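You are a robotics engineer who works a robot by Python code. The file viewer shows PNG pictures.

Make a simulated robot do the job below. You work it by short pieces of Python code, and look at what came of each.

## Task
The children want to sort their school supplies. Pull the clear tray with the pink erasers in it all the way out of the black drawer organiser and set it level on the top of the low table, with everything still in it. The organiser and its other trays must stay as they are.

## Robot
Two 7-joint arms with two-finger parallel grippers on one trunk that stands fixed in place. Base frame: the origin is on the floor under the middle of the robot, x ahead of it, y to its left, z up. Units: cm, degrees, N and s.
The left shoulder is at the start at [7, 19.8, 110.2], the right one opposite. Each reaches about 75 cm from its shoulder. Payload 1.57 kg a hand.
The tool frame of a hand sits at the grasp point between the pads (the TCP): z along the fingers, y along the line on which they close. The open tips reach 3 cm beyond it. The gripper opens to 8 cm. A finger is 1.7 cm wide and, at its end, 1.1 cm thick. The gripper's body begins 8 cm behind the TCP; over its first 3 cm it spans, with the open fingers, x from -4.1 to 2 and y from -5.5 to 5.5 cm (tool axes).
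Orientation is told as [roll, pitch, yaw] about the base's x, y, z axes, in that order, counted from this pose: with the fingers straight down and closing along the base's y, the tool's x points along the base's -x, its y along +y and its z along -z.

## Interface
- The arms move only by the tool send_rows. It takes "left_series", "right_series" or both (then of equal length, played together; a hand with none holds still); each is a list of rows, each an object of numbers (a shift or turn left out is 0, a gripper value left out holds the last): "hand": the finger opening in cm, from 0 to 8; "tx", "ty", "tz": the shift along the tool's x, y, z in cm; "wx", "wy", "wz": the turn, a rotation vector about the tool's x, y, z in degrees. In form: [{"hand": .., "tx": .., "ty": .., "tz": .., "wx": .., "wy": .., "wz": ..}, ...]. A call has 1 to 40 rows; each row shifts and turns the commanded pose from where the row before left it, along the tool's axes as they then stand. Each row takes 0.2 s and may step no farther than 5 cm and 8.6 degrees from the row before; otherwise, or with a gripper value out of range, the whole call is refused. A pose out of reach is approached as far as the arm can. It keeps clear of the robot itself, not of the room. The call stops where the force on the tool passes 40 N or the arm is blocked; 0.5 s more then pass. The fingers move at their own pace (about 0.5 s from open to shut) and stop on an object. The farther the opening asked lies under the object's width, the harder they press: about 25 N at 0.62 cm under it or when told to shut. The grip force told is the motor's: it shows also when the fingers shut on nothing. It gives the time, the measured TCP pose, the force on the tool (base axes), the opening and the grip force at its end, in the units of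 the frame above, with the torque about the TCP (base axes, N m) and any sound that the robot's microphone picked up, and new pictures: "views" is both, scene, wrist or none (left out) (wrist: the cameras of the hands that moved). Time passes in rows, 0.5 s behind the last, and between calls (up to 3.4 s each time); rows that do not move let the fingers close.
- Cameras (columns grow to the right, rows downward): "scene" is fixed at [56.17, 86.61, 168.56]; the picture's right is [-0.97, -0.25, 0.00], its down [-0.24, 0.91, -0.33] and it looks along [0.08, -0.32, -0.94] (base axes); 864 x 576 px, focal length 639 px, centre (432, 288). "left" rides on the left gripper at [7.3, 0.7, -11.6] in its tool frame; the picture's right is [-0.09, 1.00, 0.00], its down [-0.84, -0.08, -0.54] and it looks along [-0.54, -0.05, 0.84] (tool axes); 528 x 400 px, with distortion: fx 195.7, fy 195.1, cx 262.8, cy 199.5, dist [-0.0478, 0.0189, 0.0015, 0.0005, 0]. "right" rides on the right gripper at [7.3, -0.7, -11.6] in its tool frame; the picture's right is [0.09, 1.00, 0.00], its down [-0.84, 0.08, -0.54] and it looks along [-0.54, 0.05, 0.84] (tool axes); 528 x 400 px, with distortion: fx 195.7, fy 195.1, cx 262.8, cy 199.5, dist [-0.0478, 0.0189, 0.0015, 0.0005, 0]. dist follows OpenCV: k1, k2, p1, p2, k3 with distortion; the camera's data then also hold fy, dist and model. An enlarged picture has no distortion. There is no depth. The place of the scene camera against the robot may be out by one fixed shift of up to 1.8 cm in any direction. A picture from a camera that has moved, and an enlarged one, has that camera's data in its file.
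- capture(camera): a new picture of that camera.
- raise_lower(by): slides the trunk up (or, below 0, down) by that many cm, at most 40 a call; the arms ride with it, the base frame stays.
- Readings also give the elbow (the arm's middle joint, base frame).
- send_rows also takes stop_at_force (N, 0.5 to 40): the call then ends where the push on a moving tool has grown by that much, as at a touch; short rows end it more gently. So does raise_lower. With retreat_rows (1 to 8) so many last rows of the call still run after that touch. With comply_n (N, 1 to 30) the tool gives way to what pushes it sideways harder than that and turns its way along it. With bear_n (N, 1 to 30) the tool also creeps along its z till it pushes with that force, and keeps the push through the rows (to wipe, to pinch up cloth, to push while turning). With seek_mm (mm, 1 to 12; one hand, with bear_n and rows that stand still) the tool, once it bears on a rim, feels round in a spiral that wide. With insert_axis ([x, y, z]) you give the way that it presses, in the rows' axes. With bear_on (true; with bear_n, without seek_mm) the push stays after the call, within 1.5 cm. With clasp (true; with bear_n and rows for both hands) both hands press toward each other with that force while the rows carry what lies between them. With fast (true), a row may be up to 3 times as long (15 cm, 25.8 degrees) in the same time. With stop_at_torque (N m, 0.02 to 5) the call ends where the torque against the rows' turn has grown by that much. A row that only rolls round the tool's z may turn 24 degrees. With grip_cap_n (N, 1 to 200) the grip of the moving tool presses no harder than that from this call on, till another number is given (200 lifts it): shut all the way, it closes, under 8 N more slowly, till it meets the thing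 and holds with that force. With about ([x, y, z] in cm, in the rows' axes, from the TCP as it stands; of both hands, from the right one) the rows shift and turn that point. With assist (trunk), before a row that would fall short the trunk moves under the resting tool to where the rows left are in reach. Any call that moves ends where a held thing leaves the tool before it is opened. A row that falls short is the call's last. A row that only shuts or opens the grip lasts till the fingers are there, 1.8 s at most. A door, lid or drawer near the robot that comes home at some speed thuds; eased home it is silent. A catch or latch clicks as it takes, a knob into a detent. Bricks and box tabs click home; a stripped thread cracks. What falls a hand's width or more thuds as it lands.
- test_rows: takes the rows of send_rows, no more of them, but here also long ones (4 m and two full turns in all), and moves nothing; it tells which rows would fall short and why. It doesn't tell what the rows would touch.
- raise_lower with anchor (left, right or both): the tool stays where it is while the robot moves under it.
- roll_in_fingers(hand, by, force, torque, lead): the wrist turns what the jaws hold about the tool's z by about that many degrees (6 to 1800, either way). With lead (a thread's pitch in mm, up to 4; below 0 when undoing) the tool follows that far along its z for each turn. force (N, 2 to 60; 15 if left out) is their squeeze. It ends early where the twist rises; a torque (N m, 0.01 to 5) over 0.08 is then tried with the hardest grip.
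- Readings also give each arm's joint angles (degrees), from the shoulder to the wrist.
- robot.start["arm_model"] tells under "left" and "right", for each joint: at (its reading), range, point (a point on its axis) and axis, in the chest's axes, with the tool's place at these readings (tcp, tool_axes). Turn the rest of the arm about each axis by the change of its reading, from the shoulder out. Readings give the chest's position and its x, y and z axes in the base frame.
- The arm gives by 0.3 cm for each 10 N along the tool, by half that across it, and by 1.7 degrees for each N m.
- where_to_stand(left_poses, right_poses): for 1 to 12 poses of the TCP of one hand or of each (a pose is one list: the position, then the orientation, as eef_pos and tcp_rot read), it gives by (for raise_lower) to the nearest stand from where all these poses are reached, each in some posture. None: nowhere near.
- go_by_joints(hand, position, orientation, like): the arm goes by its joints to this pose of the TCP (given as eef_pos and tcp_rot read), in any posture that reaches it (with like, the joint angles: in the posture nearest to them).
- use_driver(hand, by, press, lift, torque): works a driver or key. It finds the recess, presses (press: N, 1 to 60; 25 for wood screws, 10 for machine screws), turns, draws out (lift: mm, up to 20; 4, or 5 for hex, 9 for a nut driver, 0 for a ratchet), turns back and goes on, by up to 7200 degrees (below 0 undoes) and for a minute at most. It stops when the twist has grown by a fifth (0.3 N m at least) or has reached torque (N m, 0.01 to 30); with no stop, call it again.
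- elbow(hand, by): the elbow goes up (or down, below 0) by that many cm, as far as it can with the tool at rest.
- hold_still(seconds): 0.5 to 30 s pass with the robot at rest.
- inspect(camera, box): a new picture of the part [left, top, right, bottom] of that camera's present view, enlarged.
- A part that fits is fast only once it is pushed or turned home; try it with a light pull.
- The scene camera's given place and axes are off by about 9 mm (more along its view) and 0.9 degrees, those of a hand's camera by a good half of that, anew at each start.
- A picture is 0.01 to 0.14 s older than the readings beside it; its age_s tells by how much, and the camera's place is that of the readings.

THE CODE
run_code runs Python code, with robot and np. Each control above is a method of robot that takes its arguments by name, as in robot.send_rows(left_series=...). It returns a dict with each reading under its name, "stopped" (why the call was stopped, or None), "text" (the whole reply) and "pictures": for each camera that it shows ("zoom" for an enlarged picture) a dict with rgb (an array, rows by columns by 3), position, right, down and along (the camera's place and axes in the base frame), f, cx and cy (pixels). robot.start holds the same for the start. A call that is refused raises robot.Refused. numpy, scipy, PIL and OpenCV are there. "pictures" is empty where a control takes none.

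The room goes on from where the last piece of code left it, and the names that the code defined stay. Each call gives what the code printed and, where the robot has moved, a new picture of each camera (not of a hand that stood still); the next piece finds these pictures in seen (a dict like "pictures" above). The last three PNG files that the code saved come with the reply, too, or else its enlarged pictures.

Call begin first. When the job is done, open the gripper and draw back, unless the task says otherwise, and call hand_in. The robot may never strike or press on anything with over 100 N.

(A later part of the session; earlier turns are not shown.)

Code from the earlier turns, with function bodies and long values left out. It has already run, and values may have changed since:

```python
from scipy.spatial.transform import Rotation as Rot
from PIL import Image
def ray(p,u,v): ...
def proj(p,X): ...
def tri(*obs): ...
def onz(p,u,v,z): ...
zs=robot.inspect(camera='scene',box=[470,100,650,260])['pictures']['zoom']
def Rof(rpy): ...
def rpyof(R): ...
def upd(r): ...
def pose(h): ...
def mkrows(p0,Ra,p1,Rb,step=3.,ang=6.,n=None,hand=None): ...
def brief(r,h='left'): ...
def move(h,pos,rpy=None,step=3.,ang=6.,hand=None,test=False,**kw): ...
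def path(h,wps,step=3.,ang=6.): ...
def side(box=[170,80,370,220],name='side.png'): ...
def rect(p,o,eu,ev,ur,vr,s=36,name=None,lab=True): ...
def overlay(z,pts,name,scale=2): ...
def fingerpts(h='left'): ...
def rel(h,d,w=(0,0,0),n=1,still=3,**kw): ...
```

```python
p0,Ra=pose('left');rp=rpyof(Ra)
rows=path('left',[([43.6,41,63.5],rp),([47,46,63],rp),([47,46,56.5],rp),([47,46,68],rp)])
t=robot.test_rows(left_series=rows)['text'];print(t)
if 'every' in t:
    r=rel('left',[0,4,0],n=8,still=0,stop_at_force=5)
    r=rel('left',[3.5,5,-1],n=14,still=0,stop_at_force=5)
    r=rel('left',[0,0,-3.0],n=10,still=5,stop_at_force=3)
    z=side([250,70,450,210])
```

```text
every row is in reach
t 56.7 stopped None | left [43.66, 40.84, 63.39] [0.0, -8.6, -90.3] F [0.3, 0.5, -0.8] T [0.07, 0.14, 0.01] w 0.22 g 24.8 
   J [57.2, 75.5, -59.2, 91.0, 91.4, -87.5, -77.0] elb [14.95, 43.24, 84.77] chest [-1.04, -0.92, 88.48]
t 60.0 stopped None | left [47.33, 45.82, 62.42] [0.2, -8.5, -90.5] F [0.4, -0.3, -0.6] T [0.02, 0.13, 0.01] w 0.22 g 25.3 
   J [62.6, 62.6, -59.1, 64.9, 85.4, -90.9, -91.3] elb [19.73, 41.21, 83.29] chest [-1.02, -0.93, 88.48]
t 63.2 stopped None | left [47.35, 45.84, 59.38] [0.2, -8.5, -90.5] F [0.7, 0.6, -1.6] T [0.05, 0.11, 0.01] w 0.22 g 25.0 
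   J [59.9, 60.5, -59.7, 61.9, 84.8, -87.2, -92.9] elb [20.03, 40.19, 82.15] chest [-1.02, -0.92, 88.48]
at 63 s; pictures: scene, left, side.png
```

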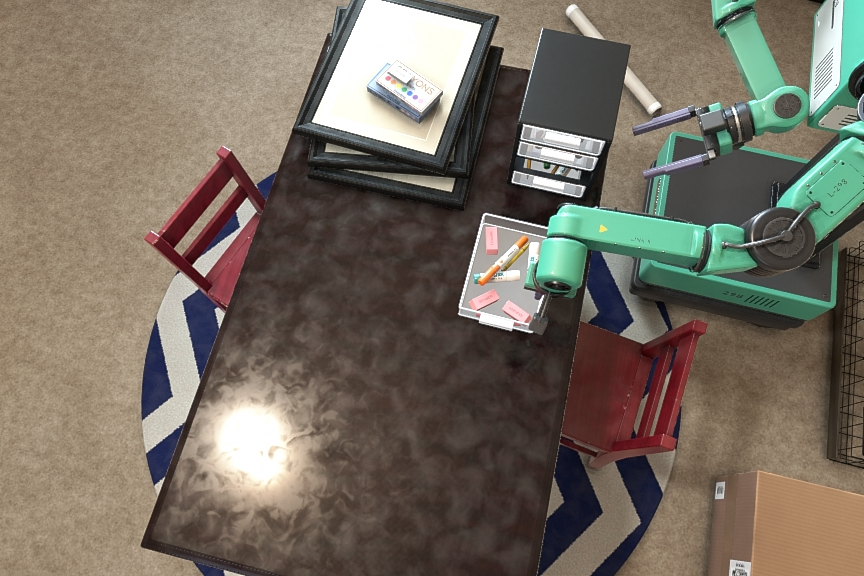

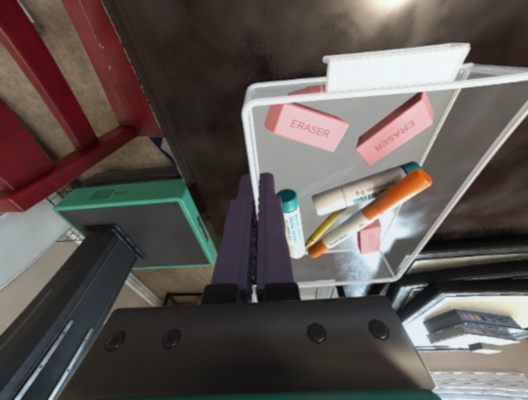

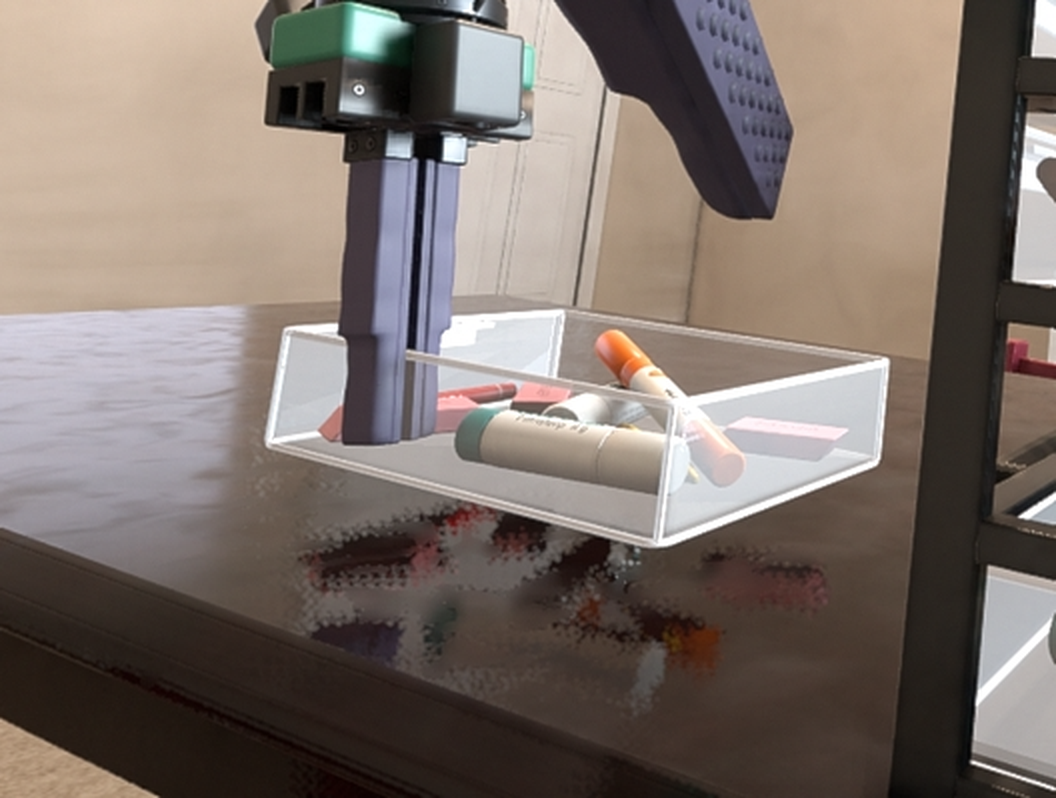

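```python
r=rel('left',[0,0,-3.0],n=30,still=0,stop_at_force=3)
r=upd(robot.hold_still(seconds=1.5));brief(r)
z=side([280,70,440,190])
```

```text
t 67.9 stopped stopped in row 21 (left hand): the force on the tool changed by as much as was asked; the commanded pose now lies on the row's line, as far along as the tool got | left [47.34, 45.78, 57.6] [0.3, -8.4, -90.5] F [0.2, 0.1, -1.3] T [0.08, 0.09, 0.02] w 0.22 g 25.0 
   J [59.9, 60.0, -62.9, 60.4, 86.1, -84.2, -93.7] elb [20.14, 40.27, 81.92] chest [-1.03, -0.94, 88.43]
t 69.4 stopped None | left [47.34, 45.79, 57.6] [0.2, -8.4, -90.5] F [0.8, 0.1, -1.4] T [0.14, 0.09, -0.03] w 0.22 g 25.3 
   J [59.9, 60.0, -62.9, 60.4, 86.1, -84.2, -93.7] elb [20.14, 40.27, 81.92] chest [-1.03, -0.94, 88.43]
at 69 s; pictures: scene, left, side.png
```

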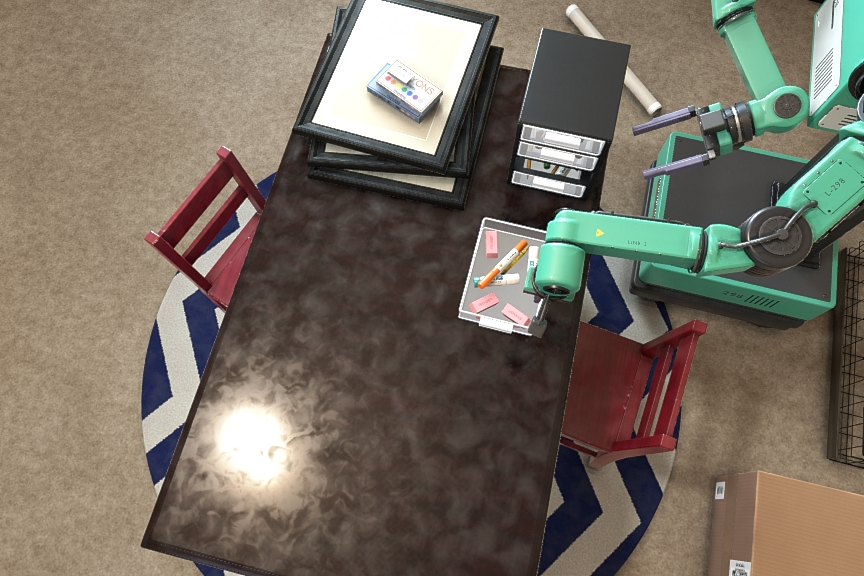

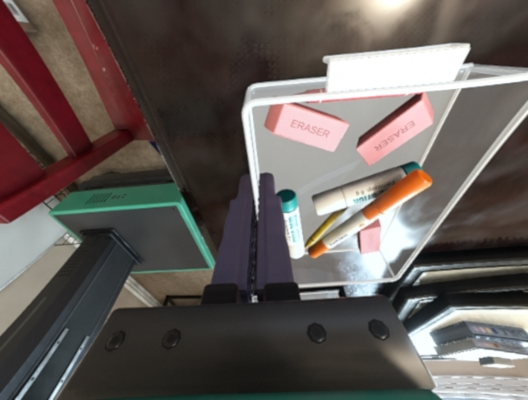

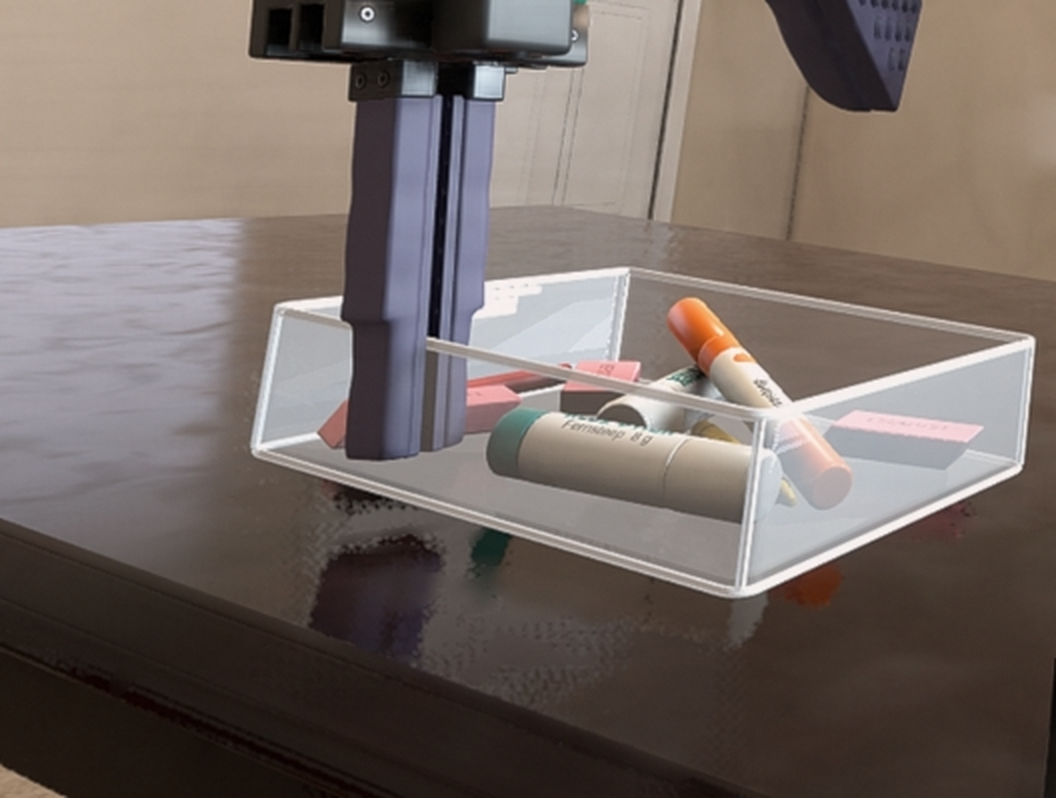

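```python
for i in range(3):
    r=rel('left',[0,0,-0.1],n=2,still=6)
    if r['left_force'][2]>0: break
z=side([280,70,440,190])
```

```text
t 71.0 stopped None | left [47.26, 45.72, 57.67] [0.4, -8.1, -90.4] F [-0.6, 0.9, 0.0] T [0.2, 0.09, 0.01] w 0.22 g 25.0 
   J [59.8, 60.1, -62.9, 60.8, 85.9, -84.1, -93.4] elb [20.03, 39.98, 81.82] chest [-1.04, -0.95, 88.43]
t 72.7 stopped None | left [47.29, 45.89, 57.57] [0.2, -8.1, -90.3] F [-0.5, -0.7, 2.3] T [0.32, 0.13, 0.07] w 0.22 g 24.9 
   J [59.9, 59.7, -63.0, 60.4, 85.7, -84.1, -93.3] elb [20.77, 40.15, 81.83] chest [-1.08, -0.98, 88.43]
at 73 s; pictures: scene, side.png
```

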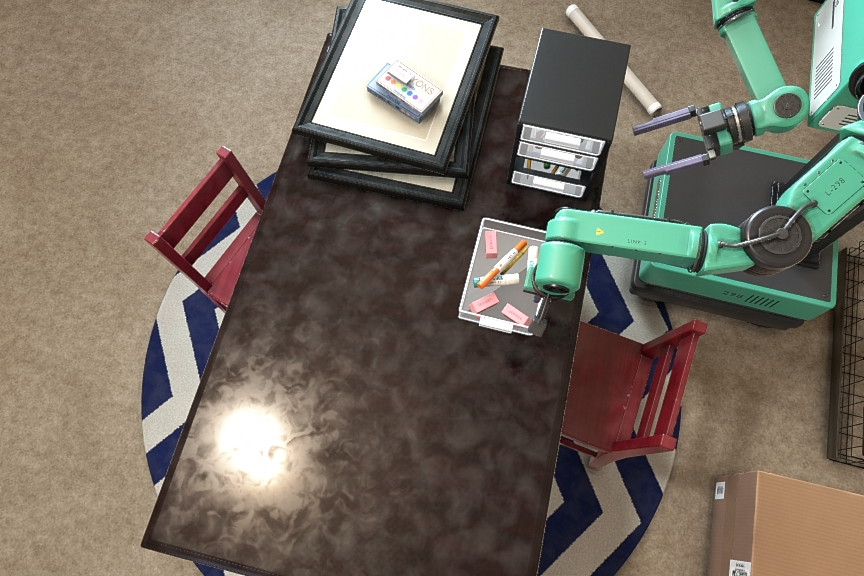

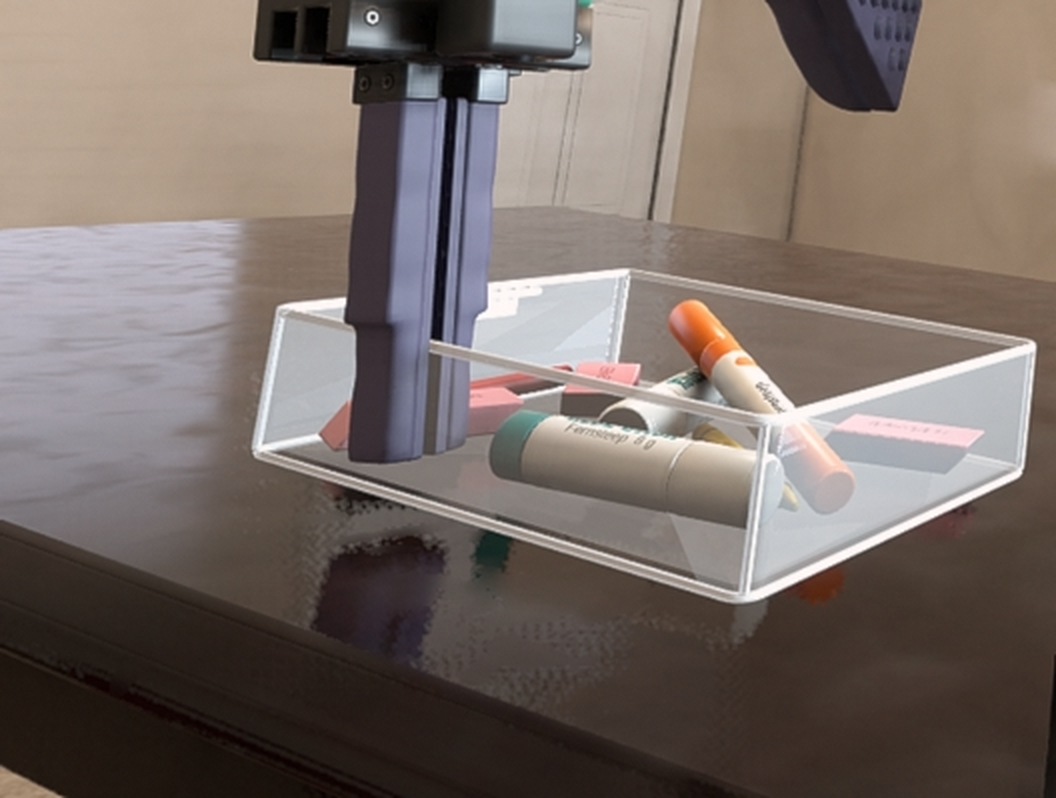

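```python
for i in range(3):
    r=rel('left',[0,-0.03,-0.04],[0.5,0,0],n=2,still=6)
    if r['left_ft_torque'][0]<0.1: break
z=side([280,70,440,190])
```

```text
t 74.4 stopped None | left [47.29, 45.89, 57.57] [0.2, -8.1, -90.3] F [-0.6, 0.9, 3.2] T [0.24, 0.15, 0.02] w 0.22 g 25.2 
   J [59.9, 59.7, -63.0, 60.3, 85.7, -84.1, -93.3] elb [20.77, 40.15, 81.83] chest [-1.07, -0.98, 88.43]
t 76.1 stopped None | left [47.26, 45.84, 57.57] [0.7, -8.0, -90.3] F [0.5, 2.2, 6.2] T [-0.15, 0.14, 0.01] w 0.22 g 25.0 
   J [59.4, 60.4, -62.8, 61.5, 85.8, -83.5, -92.9] elb [19.98, 40.41, 81.97] chest [-1.1, -0.97, 88.43]
at 76 s; pictures: scene, side.png
```

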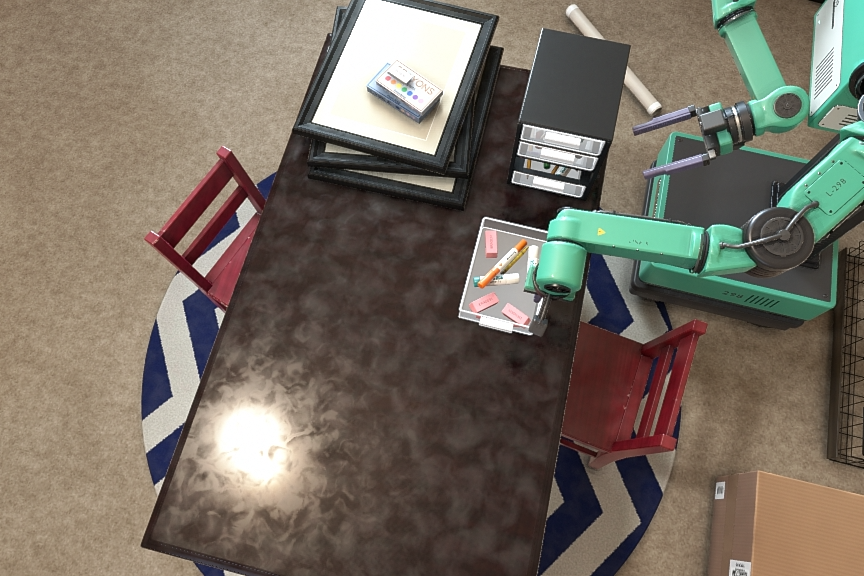

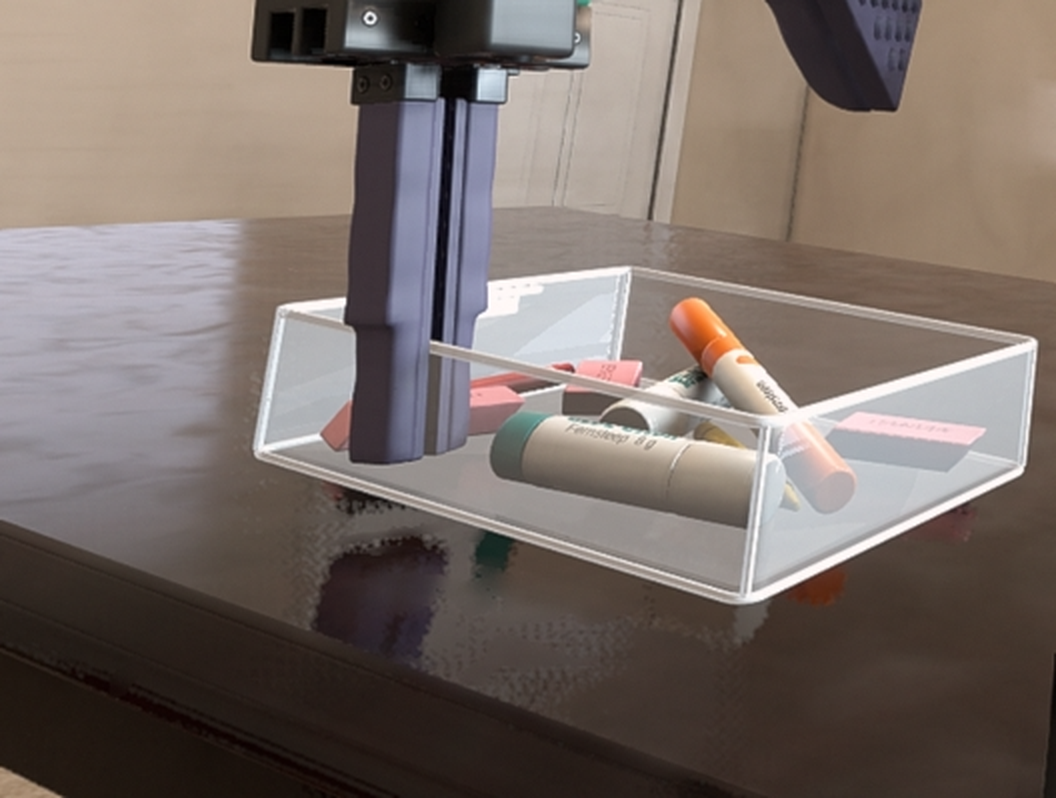

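```python
r=upd(robot.send_rows(left_series=[{'hand':0.4},{},{'hand':0.8},{},{'hand':1.4},{'hand':2.0},{},{}]));brief(r)
r=rel('left',[0,0.5,5],n=10,still=0,stop_at_force=4)
r=rel('left',[0,0,8],n=6,still=2)
z=side([280,70,440,190])
```

```text
t 79.0 stopped None | left [47.17, 45.76, 57.52] [0.6, -7.6, -90.5] F [0.1, -0.3, 0.5] T [0.0, -0.01, 0.0] w 2.01 g 0.0 
   J [59.0, 61.0, -62.8, 62.5, 85.7, -83.3, -92.6] elb [19.68, 40.52, 82.11] chest [-1.05, -0.94, 88.43]
t 81.6 stopped None | left [47.22, 46.35, 62.37] [0.2, -7.5, -90.5] F [0.2, -0.5, 0.1] T [0.05, 0.0, -0.02] w 2.01 g 0.0 
   J [63.4, 62.9, -60.5, 64.9, 85.3, -90.4, -91.5] elb [19.6, 41.19, 83.52] chest [-1.04, -0.94, 88.43]
t 83.3 stopped None | left [47.02, 46.14, 70.3] [0.2, -7.5, -90.4] F [-0.1, 0.7, 0.0] T [0.02, -0.01, 0.02] w 2.01 g 0.1 
   J [71.4, 63.9, -56.8, 67.2, 84.3, -102.1, -89.2] elb [19.66, 41.41, 85.46] chest [-1.04, -0.94, 88.43]
at 83 s; pictures: scene, left, side.png
```

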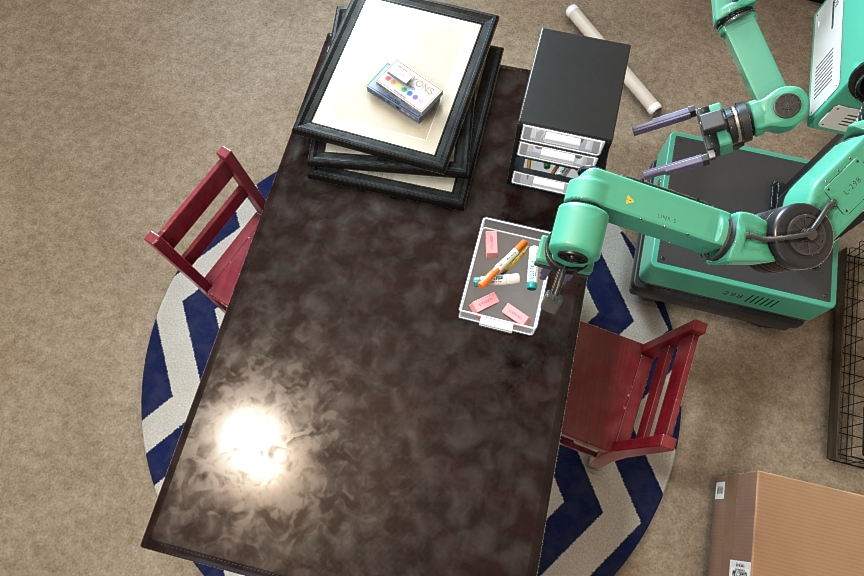

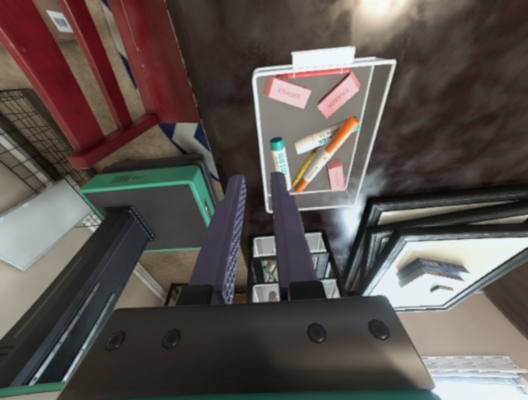

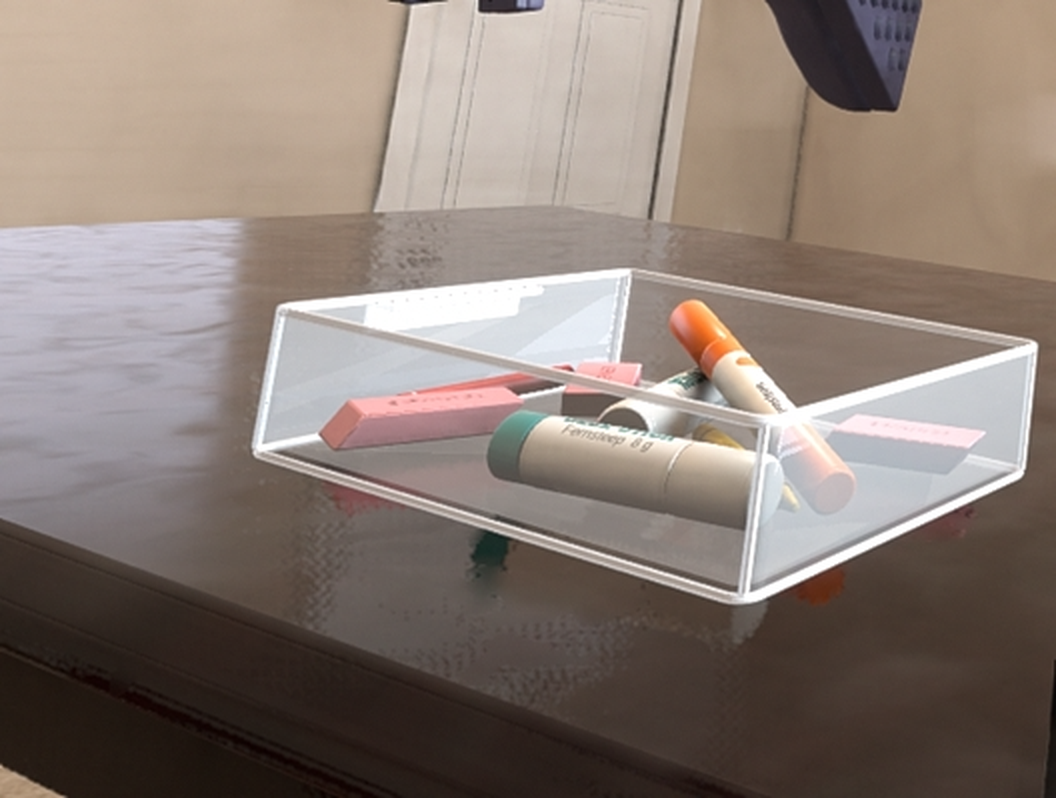

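```python
r=upd(robot.send_rows(left_series=[{'hand':8.0},{}]))
r=upd(robot.raise_lower(by=18));brief(r);brief(r,'right')
rows=path('left',[([32,44,86],[0,0,-60])])
t=robot.test_rows(left_series=rows)['text'];print(t)
if 'every' in t:
    r=upd(robot.send_rows(left_series=rows));brief(r)
r=upd(robot.hold_still(seconds=2))
e=robot.inspect(camera='scene',box=[470,100,650,260])['pictures']['zoom']
Image.fromarray(np.hstack([zs['rgb'][:,150:700],e['rgb'][:,150:700]])).save('a.png')
e2=robot.inspect(camera='scene',box=[430,200,610,350])['pictures']['zoom']
Image.fromarray(e2['rgb']).save('b.png')
```

```text
t 87.1 stopped None | left [47.16, 46.19, 88.23] [0.3, -7.2, -90.5] F [-0.3, 0.1, 0.2] T [0.02, 0.01, 0.0] w 8.01 g 0.0 
   J [72.9, 63.2, -58.8, 65.5, 84.4, -101.5, -90.0] elb [20.18, 41.05, 103.88] chest [-1.2, -1.17, 106.46]
t 87.1 stopped None | right [34.13, 17.15, 85.78] [-0.8, -65.7, 21.0] F [-1.0, -0.7, 0.3] T [-0.02, -0.01, 0.01] w 7.99 g 0.0 
   J [71.1, -6.3, -116.5, 112.0, 1.2, -98.2, 108.9] elb [29.76, -14.61, 97.15] chest [-1.2, -1.17, 106.46]
every row is in reach
t 88.7 stopped None | left [31.92, 43.86, 86.08] [-0.4, -0.4, -60.0] F [-0.6, -0.3, 0.1] T [0.03, 0.01, 0.0] w 8.01 g 0.1 
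   J [60.3, 105.8, -65.2, 119.8, 96.2, -83.2, -44.7] elb [3.9, 44.62, 109.52] chest [-1.36, -1.21, 106.53]
at 91 s; pictures: scene, right, left, a.png, b.png
```

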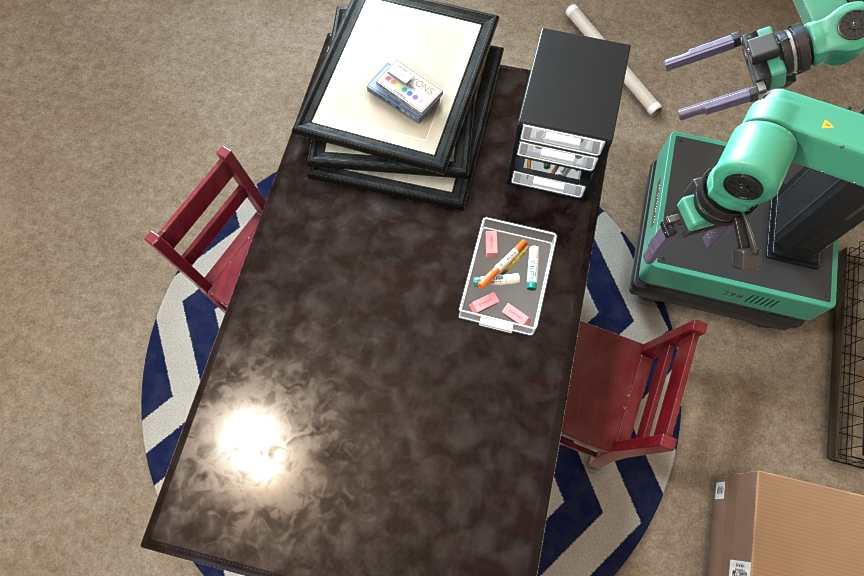

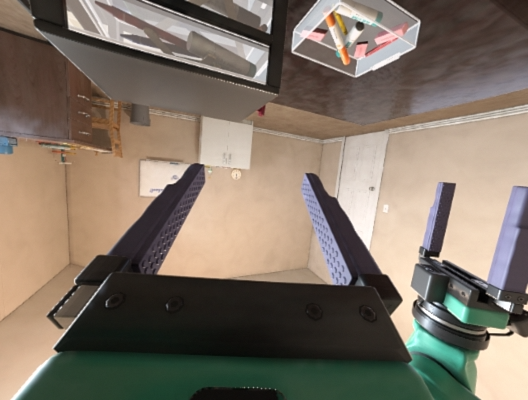

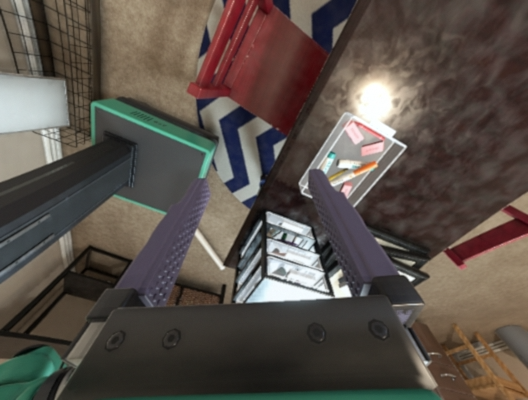

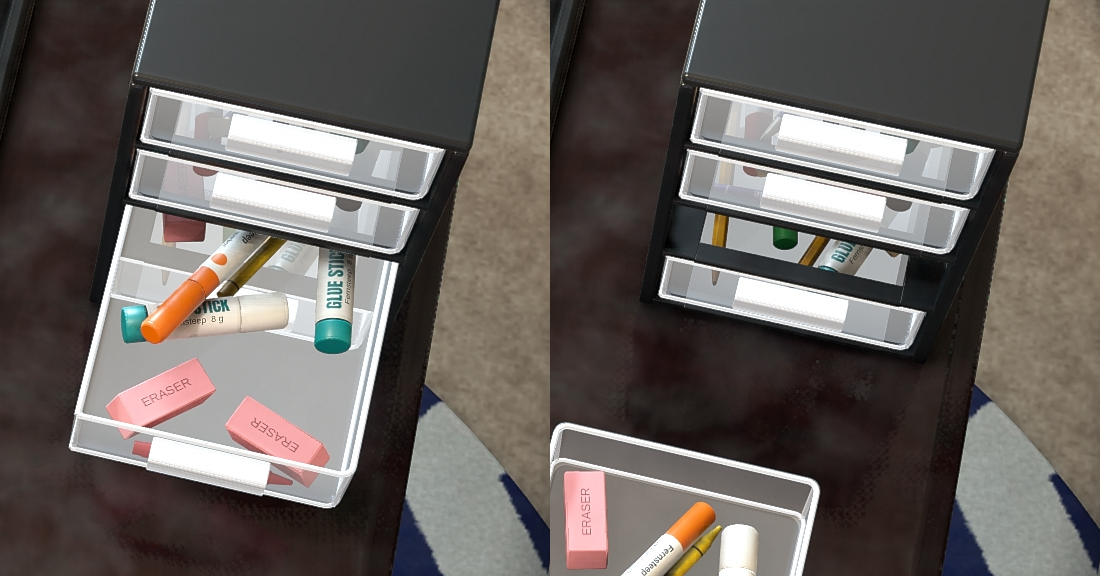

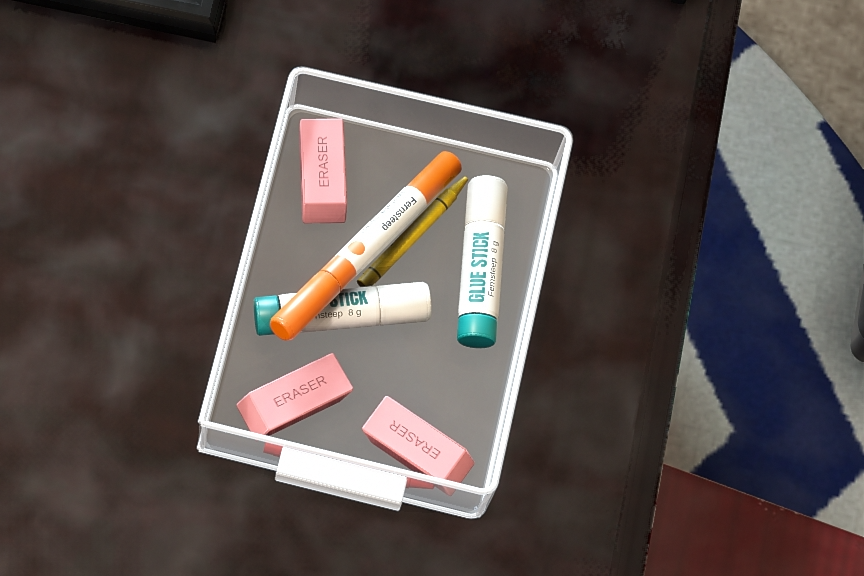

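Request:
hand_in()

```text
Handed in.
```

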